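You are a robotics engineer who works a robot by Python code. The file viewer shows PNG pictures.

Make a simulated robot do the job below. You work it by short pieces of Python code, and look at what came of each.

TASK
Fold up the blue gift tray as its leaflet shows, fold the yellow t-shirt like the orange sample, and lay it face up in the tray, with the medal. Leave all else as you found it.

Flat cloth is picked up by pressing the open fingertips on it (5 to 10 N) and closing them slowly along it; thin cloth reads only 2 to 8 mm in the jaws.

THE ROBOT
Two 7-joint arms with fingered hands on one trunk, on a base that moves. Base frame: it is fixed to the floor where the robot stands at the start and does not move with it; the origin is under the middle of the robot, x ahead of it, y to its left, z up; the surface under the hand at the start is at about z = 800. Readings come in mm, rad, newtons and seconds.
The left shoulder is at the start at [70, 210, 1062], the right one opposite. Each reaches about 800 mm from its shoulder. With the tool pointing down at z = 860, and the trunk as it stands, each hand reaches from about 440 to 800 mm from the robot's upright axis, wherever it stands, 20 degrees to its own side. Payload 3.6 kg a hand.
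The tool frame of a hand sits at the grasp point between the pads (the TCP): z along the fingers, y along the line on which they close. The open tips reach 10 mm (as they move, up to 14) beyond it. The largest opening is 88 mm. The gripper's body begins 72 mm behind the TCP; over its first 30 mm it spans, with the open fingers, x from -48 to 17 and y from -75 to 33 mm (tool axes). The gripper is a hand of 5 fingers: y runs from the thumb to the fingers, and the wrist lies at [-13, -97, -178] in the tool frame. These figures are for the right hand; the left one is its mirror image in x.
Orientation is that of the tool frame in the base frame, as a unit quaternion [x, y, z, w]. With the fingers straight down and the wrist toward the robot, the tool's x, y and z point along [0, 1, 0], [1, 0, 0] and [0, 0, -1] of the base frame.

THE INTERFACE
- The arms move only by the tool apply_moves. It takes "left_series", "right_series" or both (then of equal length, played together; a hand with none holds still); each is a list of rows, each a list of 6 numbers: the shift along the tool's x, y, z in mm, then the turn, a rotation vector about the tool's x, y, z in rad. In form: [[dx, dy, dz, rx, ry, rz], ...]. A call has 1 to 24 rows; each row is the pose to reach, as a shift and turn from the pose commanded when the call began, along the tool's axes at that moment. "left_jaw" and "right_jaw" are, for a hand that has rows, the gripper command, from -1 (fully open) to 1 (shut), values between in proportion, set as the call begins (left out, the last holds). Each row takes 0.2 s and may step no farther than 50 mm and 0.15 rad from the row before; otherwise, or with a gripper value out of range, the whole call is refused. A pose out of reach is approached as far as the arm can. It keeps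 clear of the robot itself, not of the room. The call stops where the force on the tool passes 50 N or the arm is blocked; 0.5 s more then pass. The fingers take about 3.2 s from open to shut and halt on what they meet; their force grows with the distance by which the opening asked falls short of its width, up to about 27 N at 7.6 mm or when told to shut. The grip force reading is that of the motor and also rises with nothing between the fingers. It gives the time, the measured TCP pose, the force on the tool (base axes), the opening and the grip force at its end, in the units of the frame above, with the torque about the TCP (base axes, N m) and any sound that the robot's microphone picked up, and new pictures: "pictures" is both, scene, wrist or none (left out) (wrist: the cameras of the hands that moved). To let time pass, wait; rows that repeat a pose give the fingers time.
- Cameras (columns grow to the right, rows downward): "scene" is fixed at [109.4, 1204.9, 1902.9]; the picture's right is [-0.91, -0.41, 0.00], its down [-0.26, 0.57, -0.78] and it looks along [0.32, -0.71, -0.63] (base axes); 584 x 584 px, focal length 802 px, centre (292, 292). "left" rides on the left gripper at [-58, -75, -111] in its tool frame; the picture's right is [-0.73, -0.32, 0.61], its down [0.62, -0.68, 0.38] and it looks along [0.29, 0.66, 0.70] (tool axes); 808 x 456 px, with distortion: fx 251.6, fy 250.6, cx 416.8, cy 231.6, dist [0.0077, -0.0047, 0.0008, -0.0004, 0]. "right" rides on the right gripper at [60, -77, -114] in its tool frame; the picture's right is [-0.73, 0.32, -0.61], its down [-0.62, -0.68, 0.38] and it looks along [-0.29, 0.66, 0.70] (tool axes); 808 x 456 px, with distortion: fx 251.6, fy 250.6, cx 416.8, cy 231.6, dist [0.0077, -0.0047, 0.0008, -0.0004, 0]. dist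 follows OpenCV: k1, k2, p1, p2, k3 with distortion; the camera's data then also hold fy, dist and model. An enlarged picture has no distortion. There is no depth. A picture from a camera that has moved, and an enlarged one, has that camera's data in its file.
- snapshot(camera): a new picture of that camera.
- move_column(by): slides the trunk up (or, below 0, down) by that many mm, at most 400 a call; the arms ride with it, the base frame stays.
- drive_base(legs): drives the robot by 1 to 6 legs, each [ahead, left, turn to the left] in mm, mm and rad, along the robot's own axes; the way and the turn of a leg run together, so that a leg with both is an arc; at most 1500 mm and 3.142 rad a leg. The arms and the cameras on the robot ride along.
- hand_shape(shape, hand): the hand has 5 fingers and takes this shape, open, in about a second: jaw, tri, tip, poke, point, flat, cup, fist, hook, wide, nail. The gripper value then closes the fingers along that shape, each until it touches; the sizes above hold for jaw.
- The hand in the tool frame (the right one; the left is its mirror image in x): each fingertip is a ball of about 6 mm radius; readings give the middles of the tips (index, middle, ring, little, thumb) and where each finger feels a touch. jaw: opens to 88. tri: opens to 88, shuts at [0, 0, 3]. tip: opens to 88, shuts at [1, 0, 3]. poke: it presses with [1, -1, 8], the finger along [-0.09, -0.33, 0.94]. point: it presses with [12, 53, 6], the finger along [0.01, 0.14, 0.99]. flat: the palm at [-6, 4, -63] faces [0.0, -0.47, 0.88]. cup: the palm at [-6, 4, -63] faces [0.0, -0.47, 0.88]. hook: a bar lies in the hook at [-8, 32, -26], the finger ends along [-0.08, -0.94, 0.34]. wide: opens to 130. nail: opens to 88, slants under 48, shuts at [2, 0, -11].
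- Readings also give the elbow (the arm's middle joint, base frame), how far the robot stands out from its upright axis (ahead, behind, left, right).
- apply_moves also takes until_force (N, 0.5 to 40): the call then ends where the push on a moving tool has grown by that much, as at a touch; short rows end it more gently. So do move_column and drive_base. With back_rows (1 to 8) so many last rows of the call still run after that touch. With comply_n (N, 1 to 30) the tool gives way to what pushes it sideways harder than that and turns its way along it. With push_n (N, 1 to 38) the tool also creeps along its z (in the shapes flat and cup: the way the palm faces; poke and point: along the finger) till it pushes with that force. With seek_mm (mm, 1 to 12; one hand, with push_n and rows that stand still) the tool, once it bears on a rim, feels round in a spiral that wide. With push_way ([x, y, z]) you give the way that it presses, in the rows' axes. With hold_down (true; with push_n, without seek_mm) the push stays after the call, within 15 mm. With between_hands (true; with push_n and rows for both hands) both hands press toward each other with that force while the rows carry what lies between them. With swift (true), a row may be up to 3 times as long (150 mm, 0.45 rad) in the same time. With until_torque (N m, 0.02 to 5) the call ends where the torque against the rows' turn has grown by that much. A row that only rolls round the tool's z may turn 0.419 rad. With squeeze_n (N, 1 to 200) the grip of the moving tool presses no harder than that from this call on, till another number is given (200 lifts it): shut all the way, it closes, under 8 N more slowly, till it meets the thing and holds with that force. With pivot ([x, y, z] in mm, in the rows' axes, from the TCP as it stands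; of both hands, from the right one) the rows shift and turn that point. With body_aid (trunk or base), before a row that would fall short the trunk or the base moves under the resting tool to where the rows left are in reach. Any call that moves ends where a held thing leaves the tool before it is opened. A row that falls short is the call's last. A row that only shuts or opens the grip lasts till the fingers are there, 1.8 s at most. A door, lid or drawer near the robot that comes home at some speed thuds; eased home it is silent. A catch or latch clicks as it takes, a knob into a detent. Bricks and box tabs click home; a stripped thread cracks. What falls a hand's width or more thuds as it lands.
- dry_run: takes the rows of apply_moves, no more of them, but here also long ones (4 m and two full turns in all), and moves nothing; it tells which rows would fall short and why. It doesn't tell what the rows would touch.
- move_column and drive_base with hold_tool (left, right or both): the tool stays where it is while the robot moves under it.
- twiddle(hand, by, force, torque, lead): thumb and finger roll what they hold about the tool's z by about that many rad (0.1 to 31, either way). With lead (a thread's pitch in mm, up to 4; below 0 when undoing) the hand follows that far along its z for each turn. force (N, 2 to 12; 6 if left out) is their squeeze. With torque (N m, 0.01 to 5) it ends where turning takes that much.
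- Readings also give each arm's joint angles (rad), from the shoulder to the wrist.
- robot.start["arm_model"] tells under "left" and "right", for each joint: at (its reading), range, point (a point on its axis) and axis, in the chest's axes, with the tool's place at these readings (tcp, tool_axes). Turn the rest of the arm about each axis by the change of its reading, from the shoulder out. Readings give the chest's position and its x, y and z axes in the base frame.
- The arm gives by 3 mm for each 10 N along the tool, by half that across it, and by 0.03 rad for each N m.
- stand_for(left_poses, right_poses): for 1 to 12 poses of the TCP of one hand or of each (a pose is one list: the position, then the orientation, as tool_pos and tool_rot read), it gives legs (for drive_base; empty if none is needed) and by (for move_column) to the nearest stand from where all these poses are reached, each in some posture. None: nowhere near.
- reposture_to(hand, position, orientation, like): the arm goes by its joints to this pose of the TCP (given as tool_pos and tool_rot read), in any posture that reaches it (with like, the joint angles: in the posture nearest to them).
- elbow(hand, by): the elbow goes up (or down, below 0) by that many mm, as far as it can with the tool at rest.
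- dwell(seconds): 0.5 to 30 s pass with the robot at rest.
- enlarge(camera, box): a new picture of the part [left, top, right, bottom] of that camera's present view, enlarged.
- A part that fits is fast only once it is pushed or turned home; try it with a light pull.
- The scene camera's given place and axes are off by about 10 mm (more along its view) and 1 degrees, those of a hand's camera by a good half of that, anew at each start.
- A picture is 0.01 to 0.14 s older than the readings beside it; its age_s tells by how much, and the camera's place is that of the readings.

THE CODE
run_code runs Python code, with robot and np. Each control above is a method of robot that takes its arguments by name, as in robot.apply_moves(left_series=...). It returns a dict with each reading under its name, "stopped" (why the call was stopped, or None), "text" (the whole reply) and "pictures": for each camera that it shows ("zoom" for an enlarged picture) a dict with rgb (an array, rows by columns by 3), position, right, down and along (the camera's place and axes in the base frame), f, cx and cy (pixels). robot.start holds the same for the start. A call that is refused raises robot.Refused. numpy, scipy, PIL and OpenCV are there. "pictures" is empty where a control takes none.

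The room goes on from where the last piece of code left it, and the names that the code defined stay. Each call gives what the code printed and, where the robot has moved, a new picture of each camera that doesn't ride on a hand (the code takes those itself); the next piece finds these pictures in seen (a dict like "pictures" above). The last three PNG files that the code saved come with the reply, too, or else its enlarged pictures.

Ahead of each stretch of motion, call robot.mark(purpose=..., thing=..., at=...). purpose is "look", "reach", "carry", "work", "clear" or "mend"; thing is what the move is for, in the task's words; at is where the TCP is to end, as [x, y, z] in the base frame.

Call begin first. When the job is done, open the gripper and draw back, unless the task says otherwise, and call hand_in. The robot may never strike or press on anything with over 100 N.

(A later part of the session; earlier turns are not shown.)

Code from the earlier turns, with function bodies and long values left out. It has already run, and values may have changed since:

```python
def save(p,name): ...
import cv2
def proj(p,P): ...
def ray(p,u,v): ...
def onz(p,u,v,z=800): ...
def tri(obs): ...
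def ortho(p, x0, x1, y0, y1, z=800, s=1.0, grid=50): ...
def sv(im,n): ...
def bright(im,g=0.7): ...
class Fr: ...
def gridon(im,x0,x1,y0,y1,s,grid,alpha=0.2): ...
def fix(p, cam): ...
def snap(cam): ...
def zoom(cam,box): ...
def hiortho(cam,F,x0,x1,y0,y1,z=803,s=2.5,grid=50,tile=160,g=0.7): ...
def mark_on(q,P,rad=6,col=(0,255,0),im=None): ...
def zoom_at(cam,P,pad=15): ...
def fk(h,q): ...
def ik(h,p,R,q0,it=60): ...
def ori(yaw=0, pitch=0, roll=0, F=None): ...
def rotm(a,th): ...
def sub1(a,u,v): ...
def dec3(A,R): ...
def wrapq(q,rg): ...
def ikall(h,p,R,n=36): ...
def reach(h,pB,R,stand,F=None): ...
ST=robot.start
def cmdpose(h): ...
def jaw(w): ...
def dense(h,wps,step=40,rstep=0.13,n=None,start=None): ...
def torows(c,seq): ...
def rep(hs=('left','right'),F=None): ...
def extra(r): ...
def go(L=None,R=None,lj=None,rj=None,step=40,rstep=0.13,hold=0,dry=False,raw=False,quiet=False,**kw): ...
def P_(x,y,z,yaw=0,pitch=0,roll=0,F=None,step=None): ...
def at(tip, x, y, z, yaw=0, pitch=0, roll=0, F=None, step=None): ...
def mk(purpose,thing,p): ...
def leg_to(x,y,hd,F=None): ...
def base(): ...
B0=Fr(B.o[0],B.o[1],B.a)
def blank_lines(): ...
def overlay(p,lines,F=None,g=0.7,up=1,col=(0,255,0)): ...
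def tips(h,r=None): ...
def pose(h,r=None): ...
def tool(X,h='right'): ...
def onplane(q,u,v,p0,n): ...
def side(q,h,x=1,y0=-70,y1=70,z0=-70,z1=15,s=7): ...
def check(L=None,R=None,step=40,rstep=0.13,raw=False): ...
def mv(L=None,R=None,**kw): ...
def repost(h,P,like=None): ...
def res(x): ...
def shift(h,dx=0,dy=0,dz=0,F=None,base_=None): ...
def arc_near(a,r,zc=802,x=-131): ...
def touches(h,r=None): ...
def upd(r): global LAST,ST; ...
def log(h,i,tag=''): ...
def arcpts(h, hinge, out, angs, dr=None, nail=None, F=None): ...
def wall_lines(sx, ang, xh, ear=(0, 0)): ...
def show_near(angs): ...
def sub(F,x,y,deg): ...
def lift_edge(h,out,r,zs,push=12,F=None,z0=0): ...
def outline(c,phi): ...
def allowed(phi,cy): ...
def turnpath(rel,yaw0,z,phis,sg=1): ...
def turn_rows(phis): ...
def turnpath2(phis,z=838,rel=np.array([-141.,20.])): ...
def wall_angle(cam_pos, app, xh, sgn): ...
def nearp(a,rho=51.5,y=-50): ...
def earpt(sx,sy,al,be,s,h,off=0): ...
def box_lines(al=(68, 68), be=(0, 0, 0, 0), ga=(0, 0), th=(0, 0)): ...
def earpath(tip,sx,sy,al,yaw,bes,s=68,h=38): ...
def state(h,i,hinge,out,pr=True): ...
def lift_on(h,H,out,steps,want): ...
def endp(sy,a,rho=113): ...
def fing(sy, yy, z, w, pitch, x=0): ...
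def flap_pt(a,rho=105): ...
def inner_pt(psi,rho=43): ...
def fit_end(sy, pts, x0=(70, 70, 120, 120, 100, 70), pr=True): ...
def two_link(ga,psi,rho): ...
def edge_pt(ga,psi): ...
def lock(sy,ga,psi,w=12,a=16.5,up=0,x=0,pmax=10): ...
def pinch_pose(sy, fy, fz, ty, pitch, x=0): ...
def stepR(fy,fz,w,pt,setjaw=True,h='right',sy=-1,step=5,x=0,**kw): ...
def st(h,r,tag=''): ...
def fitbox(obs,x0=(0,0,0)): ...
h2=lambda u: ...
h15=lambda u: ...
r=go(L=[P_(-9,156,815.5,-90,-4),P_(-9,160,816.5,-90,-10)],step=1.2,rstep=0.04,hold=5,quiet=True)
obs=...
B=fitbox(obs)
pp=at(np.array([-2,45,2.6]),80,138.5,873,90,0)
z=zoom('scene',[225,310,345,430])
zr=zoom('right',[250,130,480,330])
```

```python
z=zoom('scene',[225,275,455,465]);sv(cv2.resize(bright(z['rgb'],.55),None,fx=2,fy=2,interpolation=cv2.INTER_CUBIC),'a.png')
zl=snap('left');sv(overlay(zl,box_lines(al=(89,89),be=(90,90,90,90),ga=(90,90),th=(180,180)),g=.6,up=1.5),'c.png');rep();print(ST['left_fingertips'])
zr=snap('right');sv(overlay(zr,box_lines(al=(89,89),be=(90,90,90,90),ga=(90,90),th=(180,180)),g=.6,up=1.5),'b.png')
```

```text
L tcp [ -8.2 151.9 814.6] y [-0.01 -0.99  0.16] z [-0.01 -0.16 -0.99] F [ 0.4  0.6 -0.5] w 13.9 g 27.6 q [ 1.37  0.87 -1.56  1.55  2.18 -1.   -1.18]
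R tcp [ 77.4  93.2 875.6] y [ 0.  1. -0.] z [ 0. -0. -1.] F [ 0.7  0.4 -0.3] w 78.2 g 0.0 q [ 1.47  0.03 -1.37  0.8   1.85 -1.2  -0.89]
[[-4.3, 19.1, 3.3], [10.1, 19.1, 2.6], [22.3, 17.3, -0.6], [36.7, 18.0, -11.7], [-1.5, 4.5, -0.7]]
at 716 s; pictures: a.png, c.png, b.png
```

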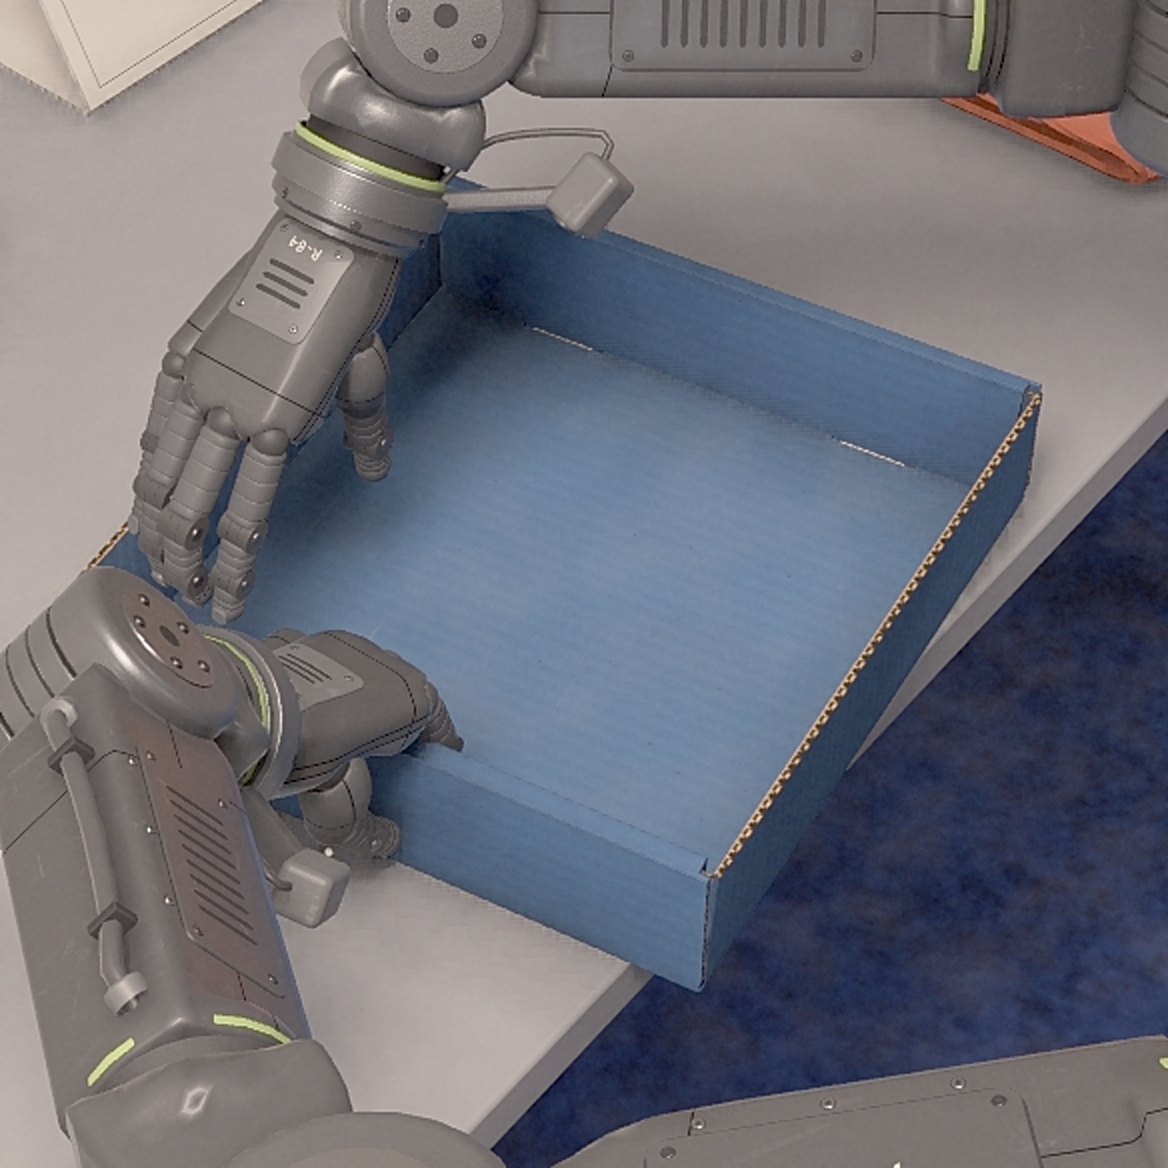

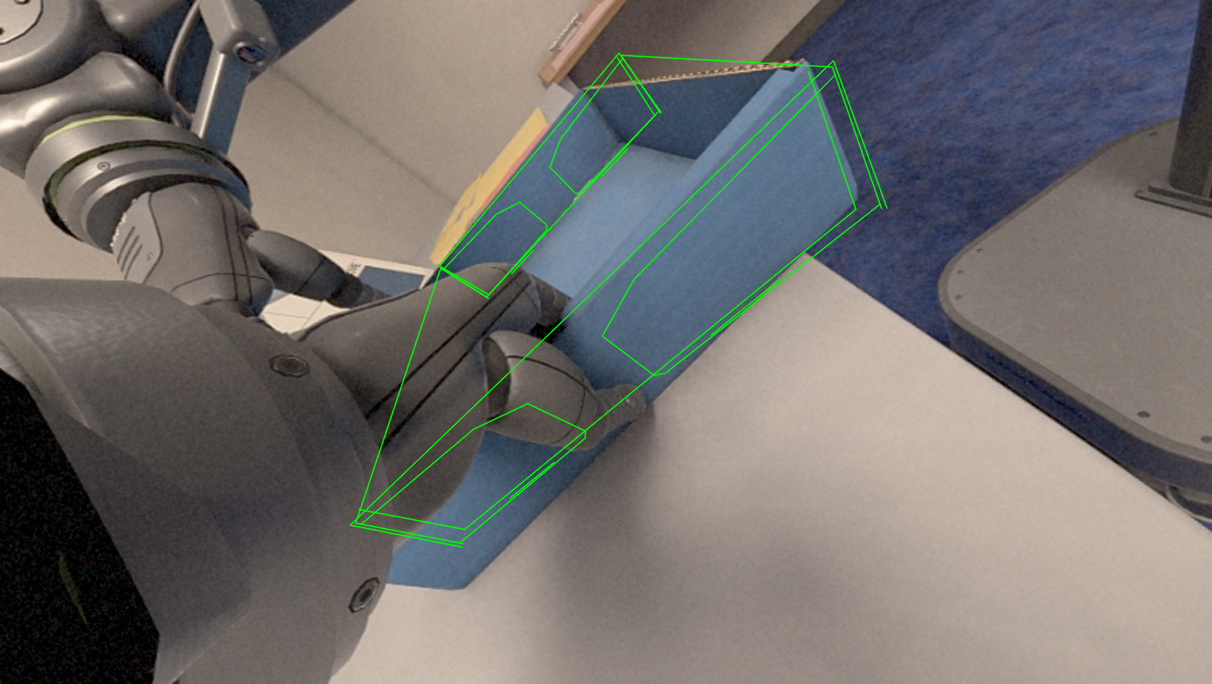

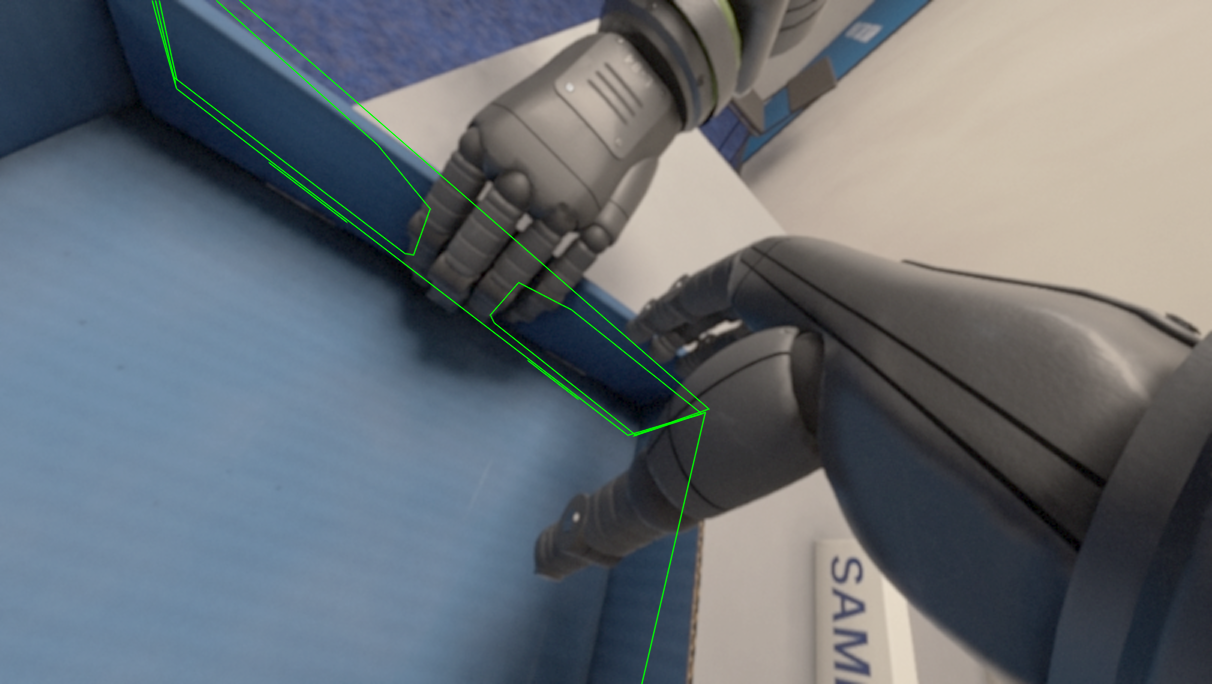

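```python
obs=[(z,(-132,-139.5,858.7),h2(1037),h2(398)),(z,(-132,139.5,858.7),h2(716),h2(876)),(z,(70,-135,803),h2(563.5),h2(339)),(z,(-70,-135,803),h2(872),h2(453)),(zl,(-132,139.5,858.7),h15(800),h15(62)),(zl,(132,142.5,800.5),h15(466),h15(587))]
B=fitbox(obs);print(B0.l(B.w([0,0,0])).round(1),np.degrees(B.a-B0.a));rep();print(B.l(tips('left')).round(1))
L=box_lines(al=(89,89),be=(90,90,90,90),ga=(90,90),th=(180,180))
sv(overlay(zr,L,g=.6,up=1.5),'b.png');sv(overlay(z,L,g=.55,up=2),'a.png')
```

```text
shift [20.5  2.3  9.3] res [ 0.   0.2  2.  -0.1 -0.8  2.8  0.6  2.3 -3.   0.5 -1.3 -0.1]
[-94.2  53.8   0. ] 8.797267560748832
L tcp [ -4.2 152.3 814.6] y [-0.17 -0.97  0.16] z [-0.04 -0.15 -0.99] F [ 0.5  0.6 -0.5] w 13.9 g 27.6 q [ 1.37  0.87 -1.56  1.55  2.18 -1.   -1.18]
R tcp [ 70.8  80.5 875.6] y [ 0.16  0.99 -0.  ] z [ 0. -0. -1.] F [ 0.8  0.3 -0.3] w 78.2 g 0.0 q [ 1.47  0.03 -1.37  0.8   1.85 -1.2  -0.89]
[[-11.9 134.  814.4]
 [  2.3 131.5 815. ]
 [ 14.7 131.6 817.8]
 [ 29.2 130.1 828.7]
 [ -6.5 148.3 816. ]]
at 716 s; pictures: b.png, a.png
```

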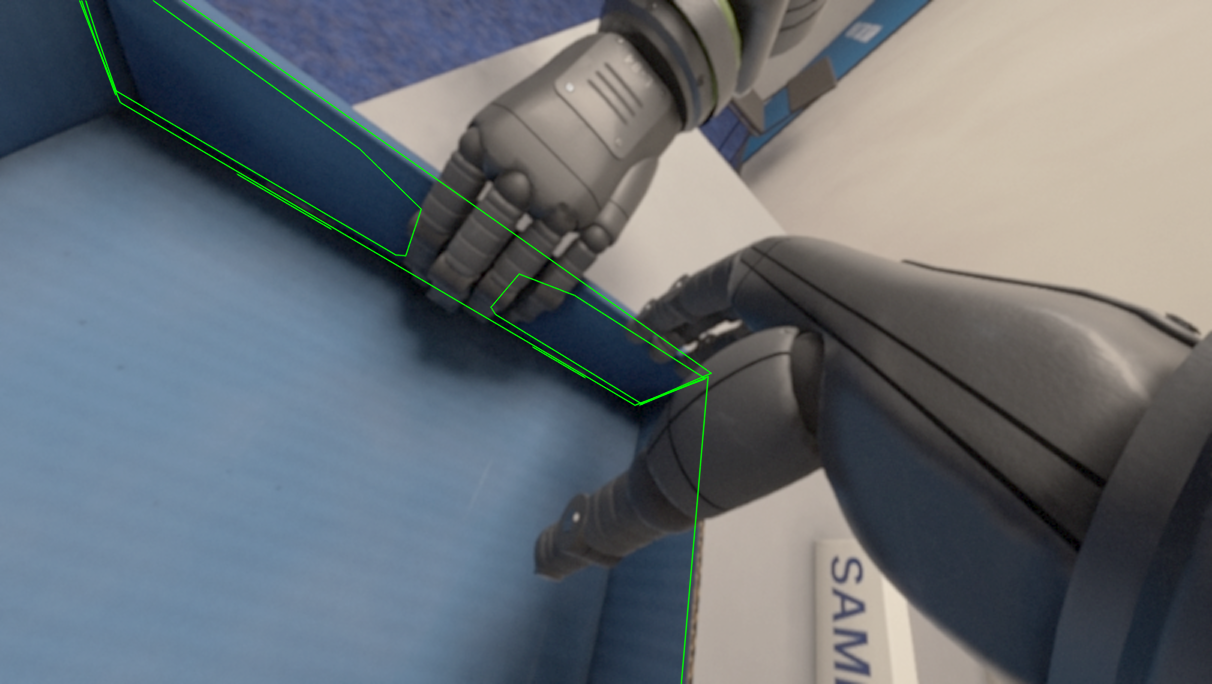

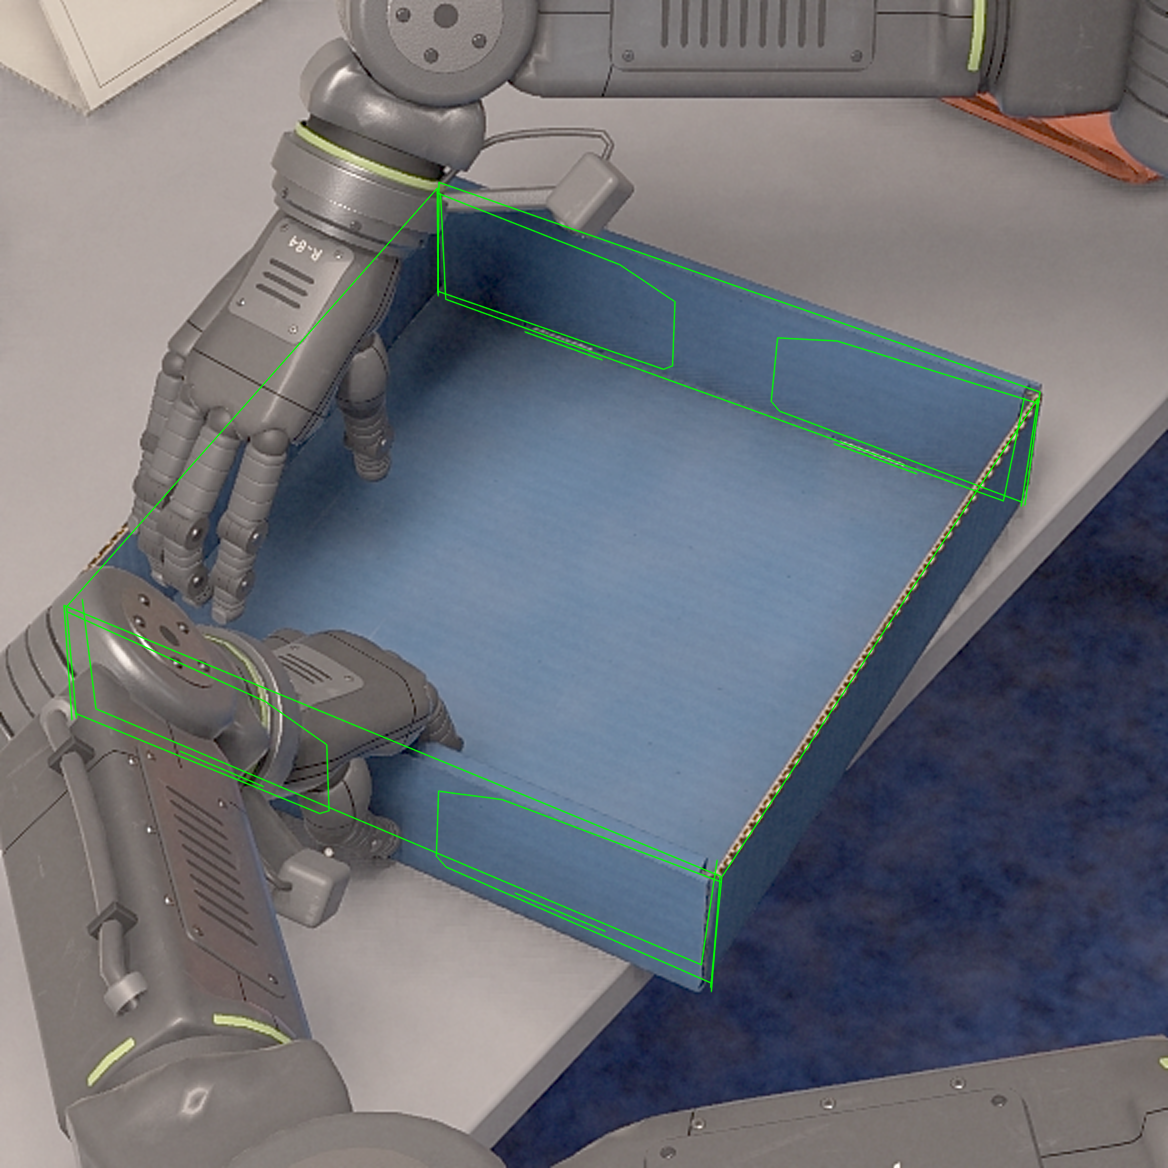

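```python
pp=at(np.array([-9,45,3.2]),86,139.3,872,90,0)
mv(R=[pp],step=8,rstep=0.07,quiet=True);st('right',LAST)
r=go(R=[cmdpose('right')]*7,raw=True,push_n=22,quiet=True);st('right',r);print(touches('right'));rep()
zr=zoom('right',[150,80,480,330]);sv(bright(zr['rgb'],.45),'b.png')
```

```text
mid [ 87.8 139.2 872.3] th [ 77.7  49.2 873. ] w 78.2 g 0.2 F [ 0.3 -0.4 -0.5] None []
 mid [ 86.7 140.9 866.8] th [ 76.4  50.5 863.6] w 78.5 g 0.1 F [ 1.8 -1.8 22.5] None []
['right_touch: [[5.5, 42.1, 7.6], [-6.3, 48.1, 8.9], -, -, -]']
L tcp [ -4.7 152.5 814.7] y [-0.17 -0.97  0.16] z [-0.04 -0.16 -0.99] F [ 3.5  2.6 -0.5] w 13.9 g 27.0 q [ 1.36  0.87 -1.56  1.54  2.19 -1.   -1.18]
R tcp [ 77.2  95.4 868.3] y [-0.    1.    0.04] z [ 0.01  0.04 -1.  ] F [ 1.8 -1.8 22.5] w 78.5 g 0.1 q [ 1.47 -0.18 -1.3   0.38  1.91 -1.34 -1.26]
at 720 s; pictures: scene, b.png
```

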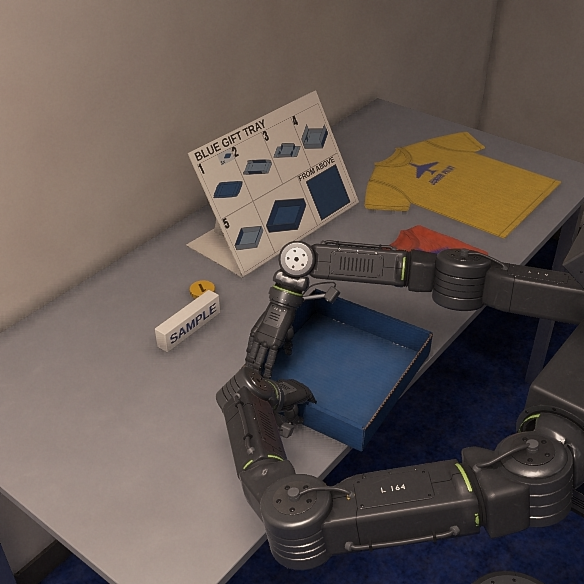

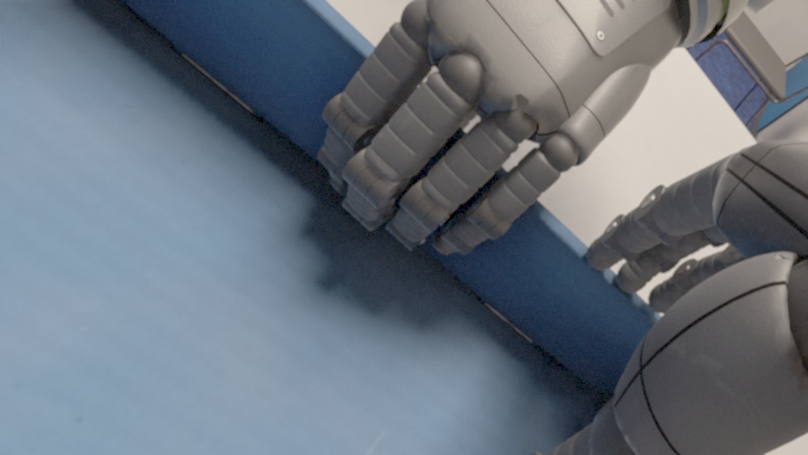

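```python
def zat(cam,X,half,g=.4):
    p=snap(cam);u,v=proj(p,B.w(X));zz=zoom(cam,[u-half,v-half*.6,u+half,v+half*.6]);return zz
a=zat('right',[-70,135,803],40);b=zat('right',[70,135,803],35);c=zat('right',[75,138,862],45)
sv(bright(a['rgb'],.35),'a.png');sv(bright(b['rgb'],.35),'b.png')
sv(overlay(c,[[(40,y,861),(130,y,861)] for y in (135,143)],g=.5),'c.png')
```

```text
at 720 s; pictures: a.png, b.png, c.png
```

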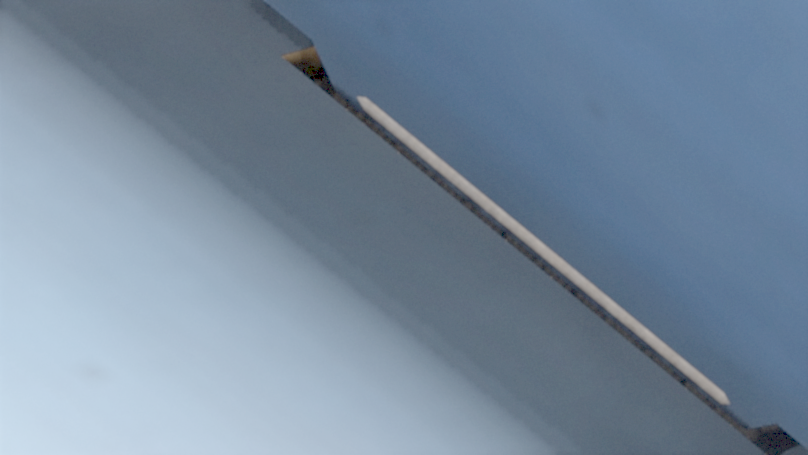

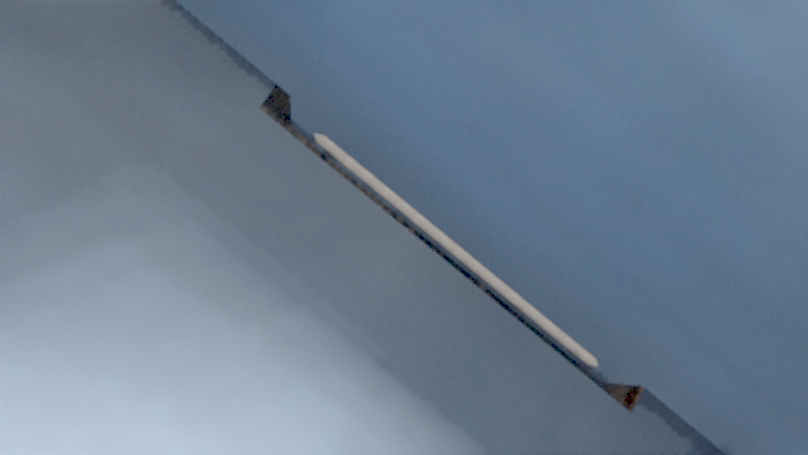

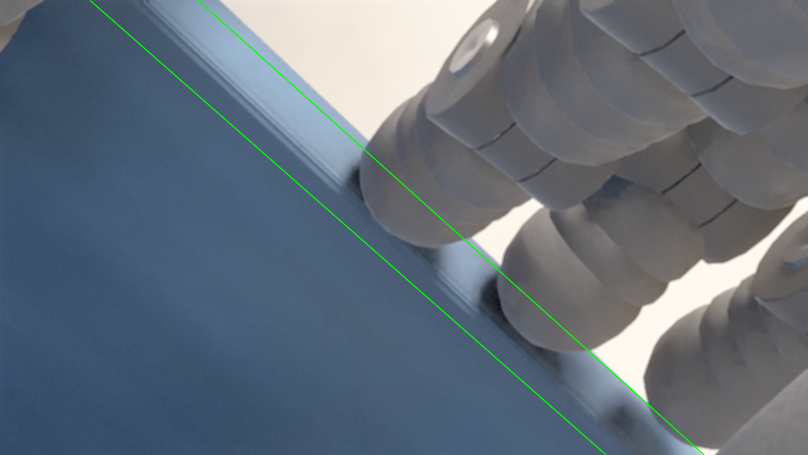

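```python
c=cmdpose('right')
rows=[shift('right',0,-d,0) for d in (1.5,3,4,4,4,4,4,4)]
r=go(R=rows,raw=True,push_n=32,quiet=True);st('right',r);print(touches('right'));rep()
a=zat('right',[-70,135,803],40);b=zat('right',[70,135,803],35);c=zat('right',[75,138,862],45)
sv(bright(a['rgb'],.35),'a.png');sv(bright(b['rgb'],.35),'b.png')
sv(overlay(c,[[(40,y,861),(130,y,861)] for y in (135,143)],g=.5),'c.png')
```

```text
mid [ 85.9 140.1 866.8] th [ 76.2  48.7 861.4] w 78.2 g 0.1 F [ 0.2  0.1 31.4] None []
['right_touch: [[4.9, 44.2, 8.6], [-6.2, 47.5, 9.5], -, -, -]']
L tcp [ -4.9 152.1 814.7] y [-0.17 -0.97  0.16] z [-0.04 -0.15 -0.99] F [ 4.5  1.3 -0.3] w 14.3 g 27.1 q [ 1.36  0.87 -1.56  1.54  2.19 -1.   -1.18]
R tcp [ 76.9  93.4 867. ] y [-0.    1.    0.06] z [ 0.01  0.06 -1.  ] F [ 0.2  0.1 31.4] w 78.2 g 0.1 q [ 1.46 -0.17 -1.28  0.39  1.91 -1.34 -1.28]
at 723 s; pictures: scene, a.png, b.png, c.png
```

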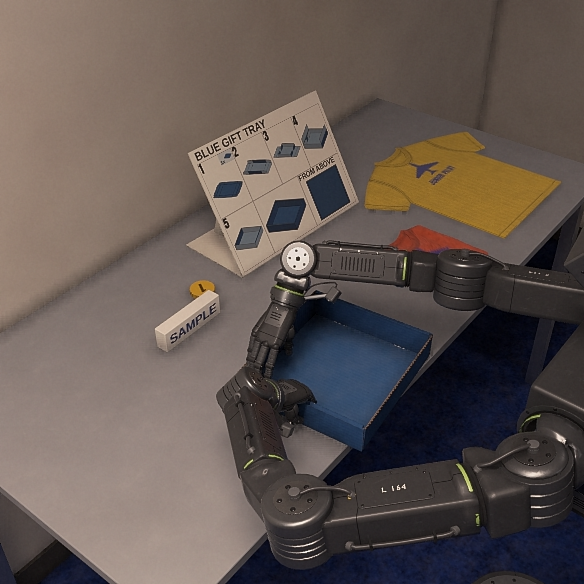

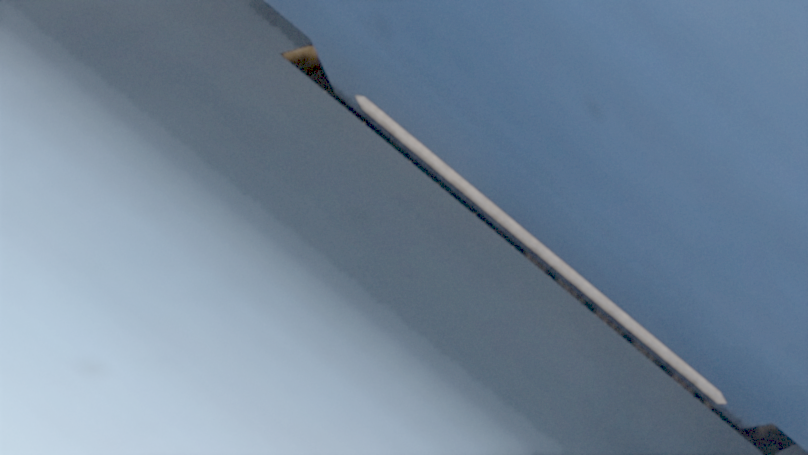

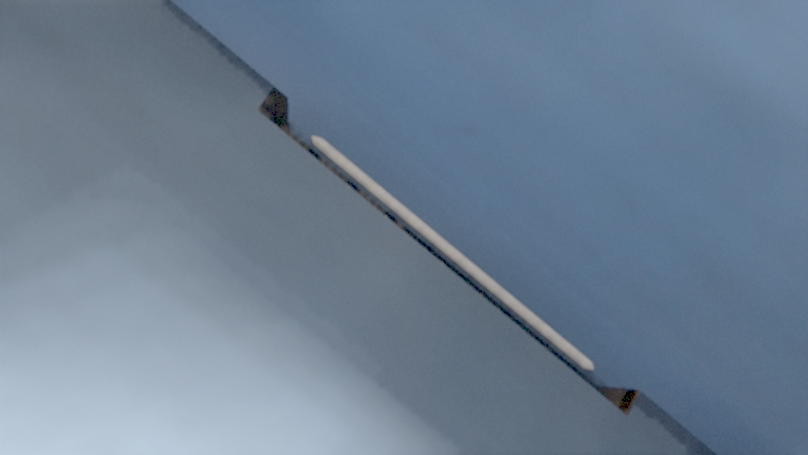

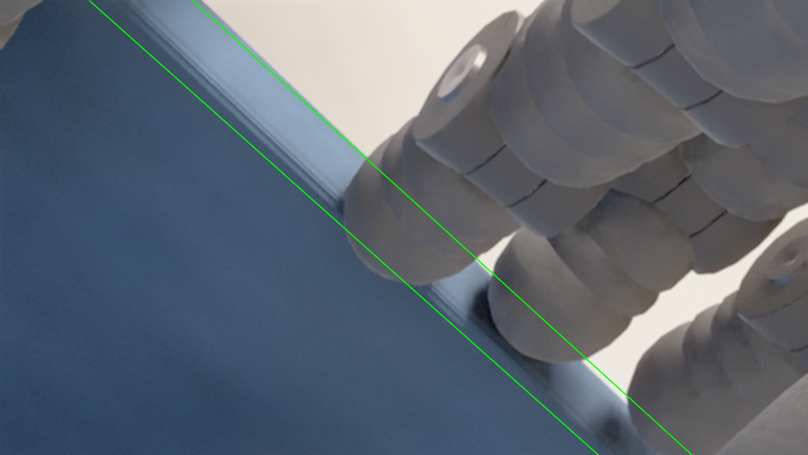

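```python
def zat2(cam,X,half):
    p=snap(cam);u,v=proj(p,B.w(X));return zoom(cam,[u-half,v-half,u+half,v+half])
a=zat2('scene',[-70,-135,803],16);sv(bright(a['rgb'],.5),'a.png')
b=zat('left',[-70,-135,803],22);sv(bright(b['rgb'],.45),'b.png')
```

```text
at 723 s; pictures: a.png, b.png
```

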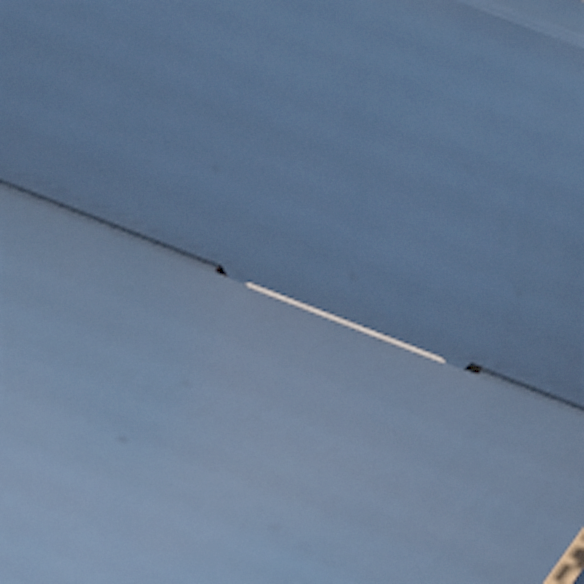

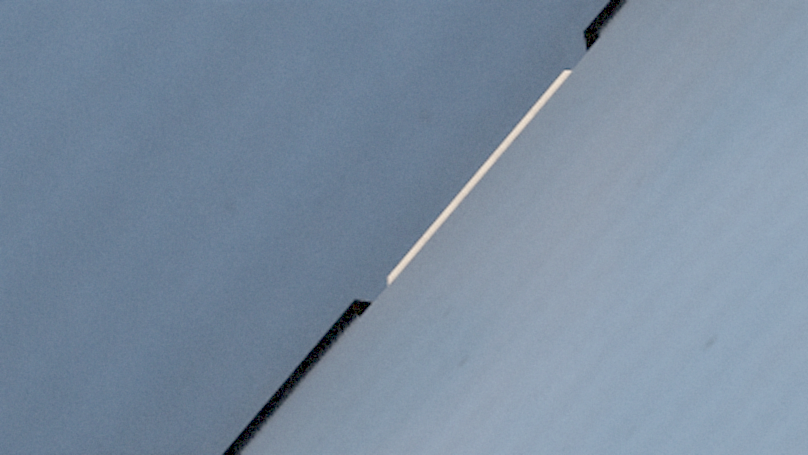

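```python
r=go(L=[cmdpose('left')]*6,raw=True,lj=jaw(13),quiet=True);st('left',r);rep()
a=zat('right',[-70,135,803],40);b=zat('right',[70,135,803],35)
sv(bright(a['rgb'],.35),'a.png');sv(bright(b['rgb'],.35),'b.png')
```

```text
mid [ -0.9 128.8 816.7] th [ -5.5 152.6 813.7] w 13.9 g 0.0 F [ 0.4 -0.7 -0.3] None ['heard: click, click']
L tcp [ -6.  151.8 815.9] y [-0.17 -0.97  0.16] z [-0.04 -0.16 -0.99] F [ 0.4 -0.7 -0.3] w 13.9 g 0.0 q [ 1.37  0.87 -1.56  1.54  2.19 -1.   -1.18]
R tcp [ 76.4  94.4 867.1] y [-0.    1.    0.05] z [ 0.01  0.05 -1.  ] F [ 1.6  2.6 31. ] w 77.5 g 0.1 q [ 1.46 -0.17 -1.29  0.39  1.91 -1.33 -1.27]
at 725 s; pictures: scene, a.png, b.png
```

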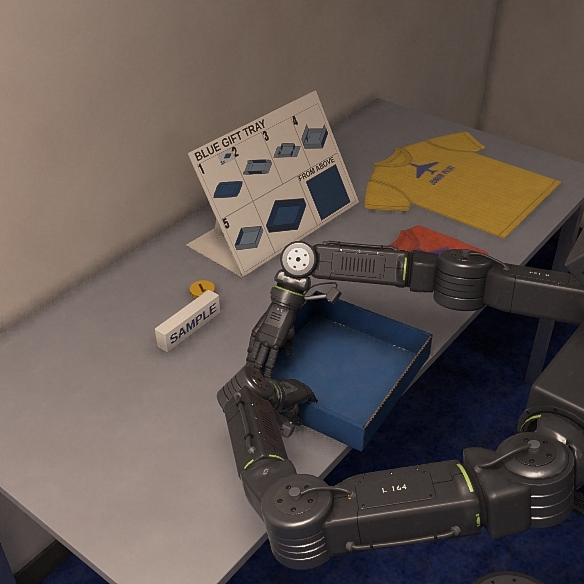

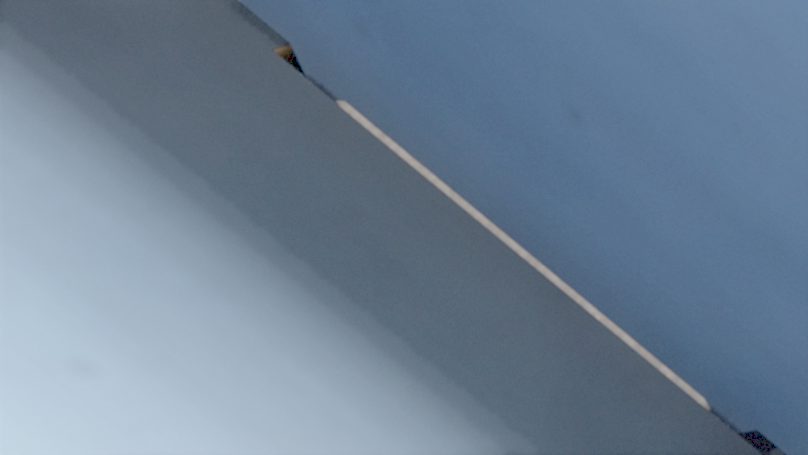

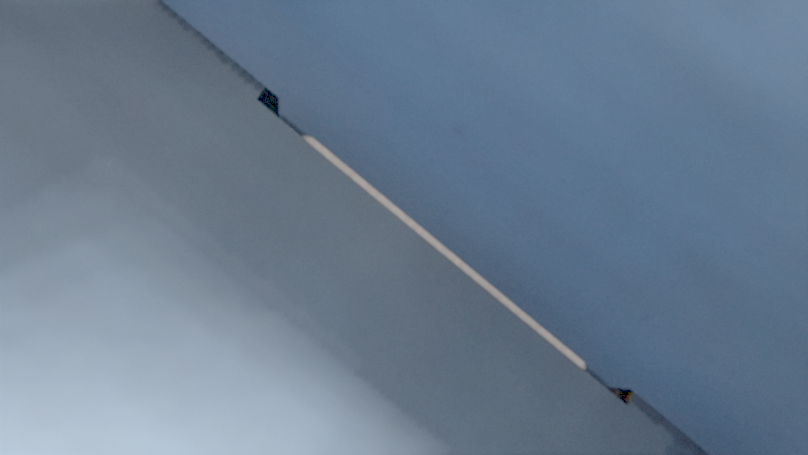

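```python
s=snap('scene');l=snap('left');r=snap('right')
print('leg foot',B0.l(onz(s,533,384,0)).round(0),'leg top',B0.l(onz(s,555,255,770)).round(0))
z=zoom('scene',[340,40,584,284]);sv(cv2.resize(bright(z['rgb'],.7),None,fx=2,fy=2,interpolation=cv2.INTER_CUBIC),'a.png')
zl=zoom('left',[300,0,808,300]);sv(bright(zl['rgb'],.6),'b.png')
sv(bright(r['rgb'],.6),'c.png')
```

```text
leg foot [-169. -986.    0.] leg top [-248. -625.  770.]
at 725 s; pictures: a.png, b.png, c.png
```

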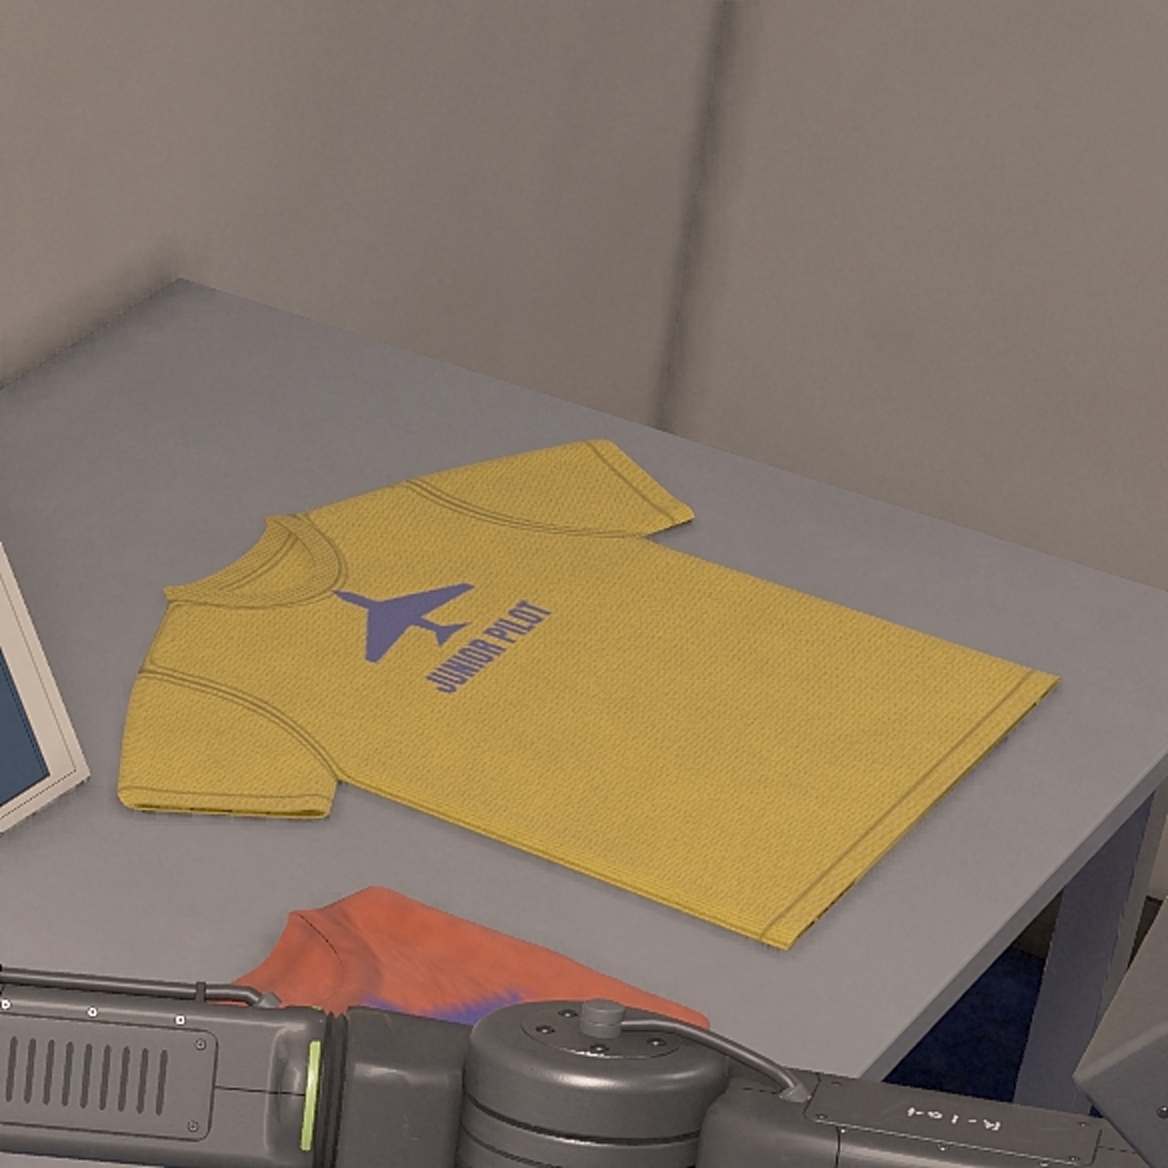

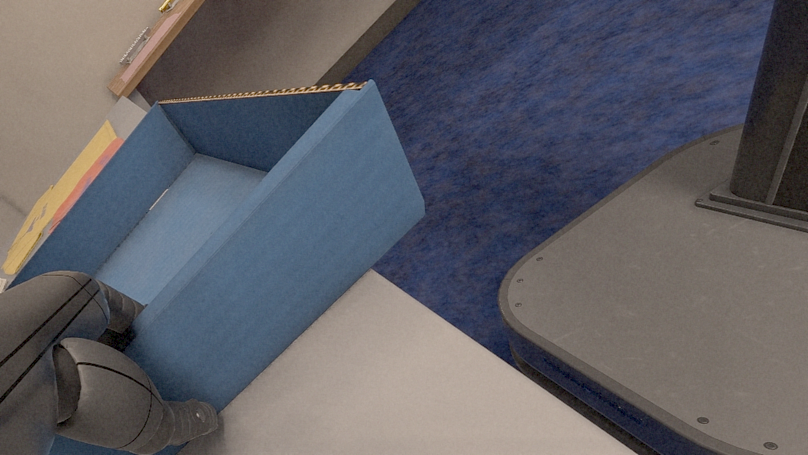

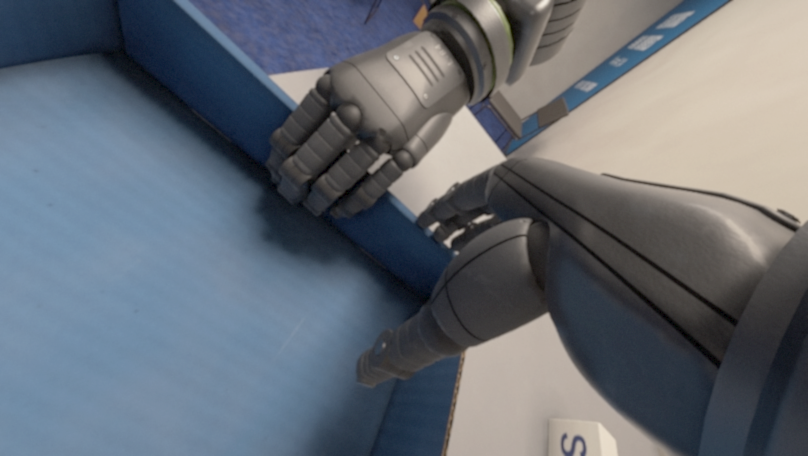

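```python
print('table far right corner',B0.l(onz(z,h2(180),h2(278),800)).round(0))
print('skirt scene',B0.l(onz(z,h2(1030),h2(948),0)).round(0))
print('skirt left cam',B0.l(onz(zl,345,80,0)).round(0),B0.l(onz(zl,420,2,0)).round(0))
# wall corner ray
a=B0.l(onz(z,h2(663),h2(428),800));c=B0.l(z['position']);print('cam',c.round(0),'corner ray pt',a.round(0))
for xw in (520,560,600,650): t=(xw-c[0])/(a[0]-c[0]);print(xw,(c+t*(a-c)).round(0))
for zz in (750,800,850,900): print('shelf end',zz,B0.l(onz(zl,112,90,zz)).round(0))
base();print(B0.l([*ST['robot x, y, heading'][:2],0]))
```

```text
table far right corner [  534. -1027.   800.]
skirt scene [  132. -1824.     0.]
skirt left cam [-1105. -1790.     0.] [-1548. -1807.    -0.]
cam [-733.  976. 1904.] corner ray pt [  182. -1033.   800.]
520 [  520. -1775.   392.]
560 [  560. -1863.   344.]
600 [  600. -1951.   295.]
650 [  650. -2060.   235.]
shelf end 750 [ -220. -2104.   750.]
shelf end 800 [ -209. -1402.   800.]
shelf end 850 [-199. -701.  850.]
shelf end 900 [-188.    1.  900.]
base [-533.9   92.4] -9.3 chest z 1067.9 t 724.7
[-635.95476868   63.51468008    0.        ]
at 725 s; pictures: none, as the robot has not moved
```

```python
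RB=Fr(*ST['robot x, y, heading'])
for zz in (100,150,200,250,300):
    print(zz,[RB.l(onz(zl,u,v,zz)).round(0)[:2] for u,v in [(530,250),(660,160),(520,335),(660,440),(696,203),(735,192),(768,205)]])
l=snap('left');sv(cv2.resize(bright(l['rgb'],.6),None,fx=1.5,fy=1.5),'a.png')
z2=zoom('scene',[420,180,584,520]);sv(cv2.resize(bright(z2['rgb'],.6),None,fx=1.5,fy=1.5),'b.png')
def cyl(F,x,y,z0,z1): return [(x,y,z0),(x,y,z1)]
Ls=[[(x,y,zz) for x,y in [(150,150),(150,-150),(-150,-150),(-150,150),(150,150)]] for zz in (800,900,1000)]
sv(overlay(s,Ls,F=RB,up=2),'c.png')
```

```text
100 [array([  17., -323.]), array([-231., -316.]), array([ 172., -179.]), array([192.,  69.]), array([-165., -203.]), array([-198., -180.]), array([-188., -133.])]
150 [array([  43., -288.]), array([-190., -281.]), array([ 189., -153.]), array([207.,  80.]), array([-128., -175.]), array([-159., -154.]), array([-149., -110.])]
200 [array([  69., -253.]), array([-148., -247.]), array([ 206., -127.]), array([223.,  91.]), array([ -90., -148.]), array([-119., -128.]), array([-110.,  -86.])]
250 [array([  96., -219.]), array([-107., -213.]), array([ 223., -101.]), array([239., 102.]), array([ -53., -120.]), array([ -80., -102.]), array([-72., -63.])]
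300 [array([ 122., -184.]), array([ -66., -178.]), array([239., -75.]), array([255., 113.]), array([-15., -92.]), array([-40., -75.]), array([-33., -40.])]
at 725 s; pictures: a.png, b.png, c.png
```

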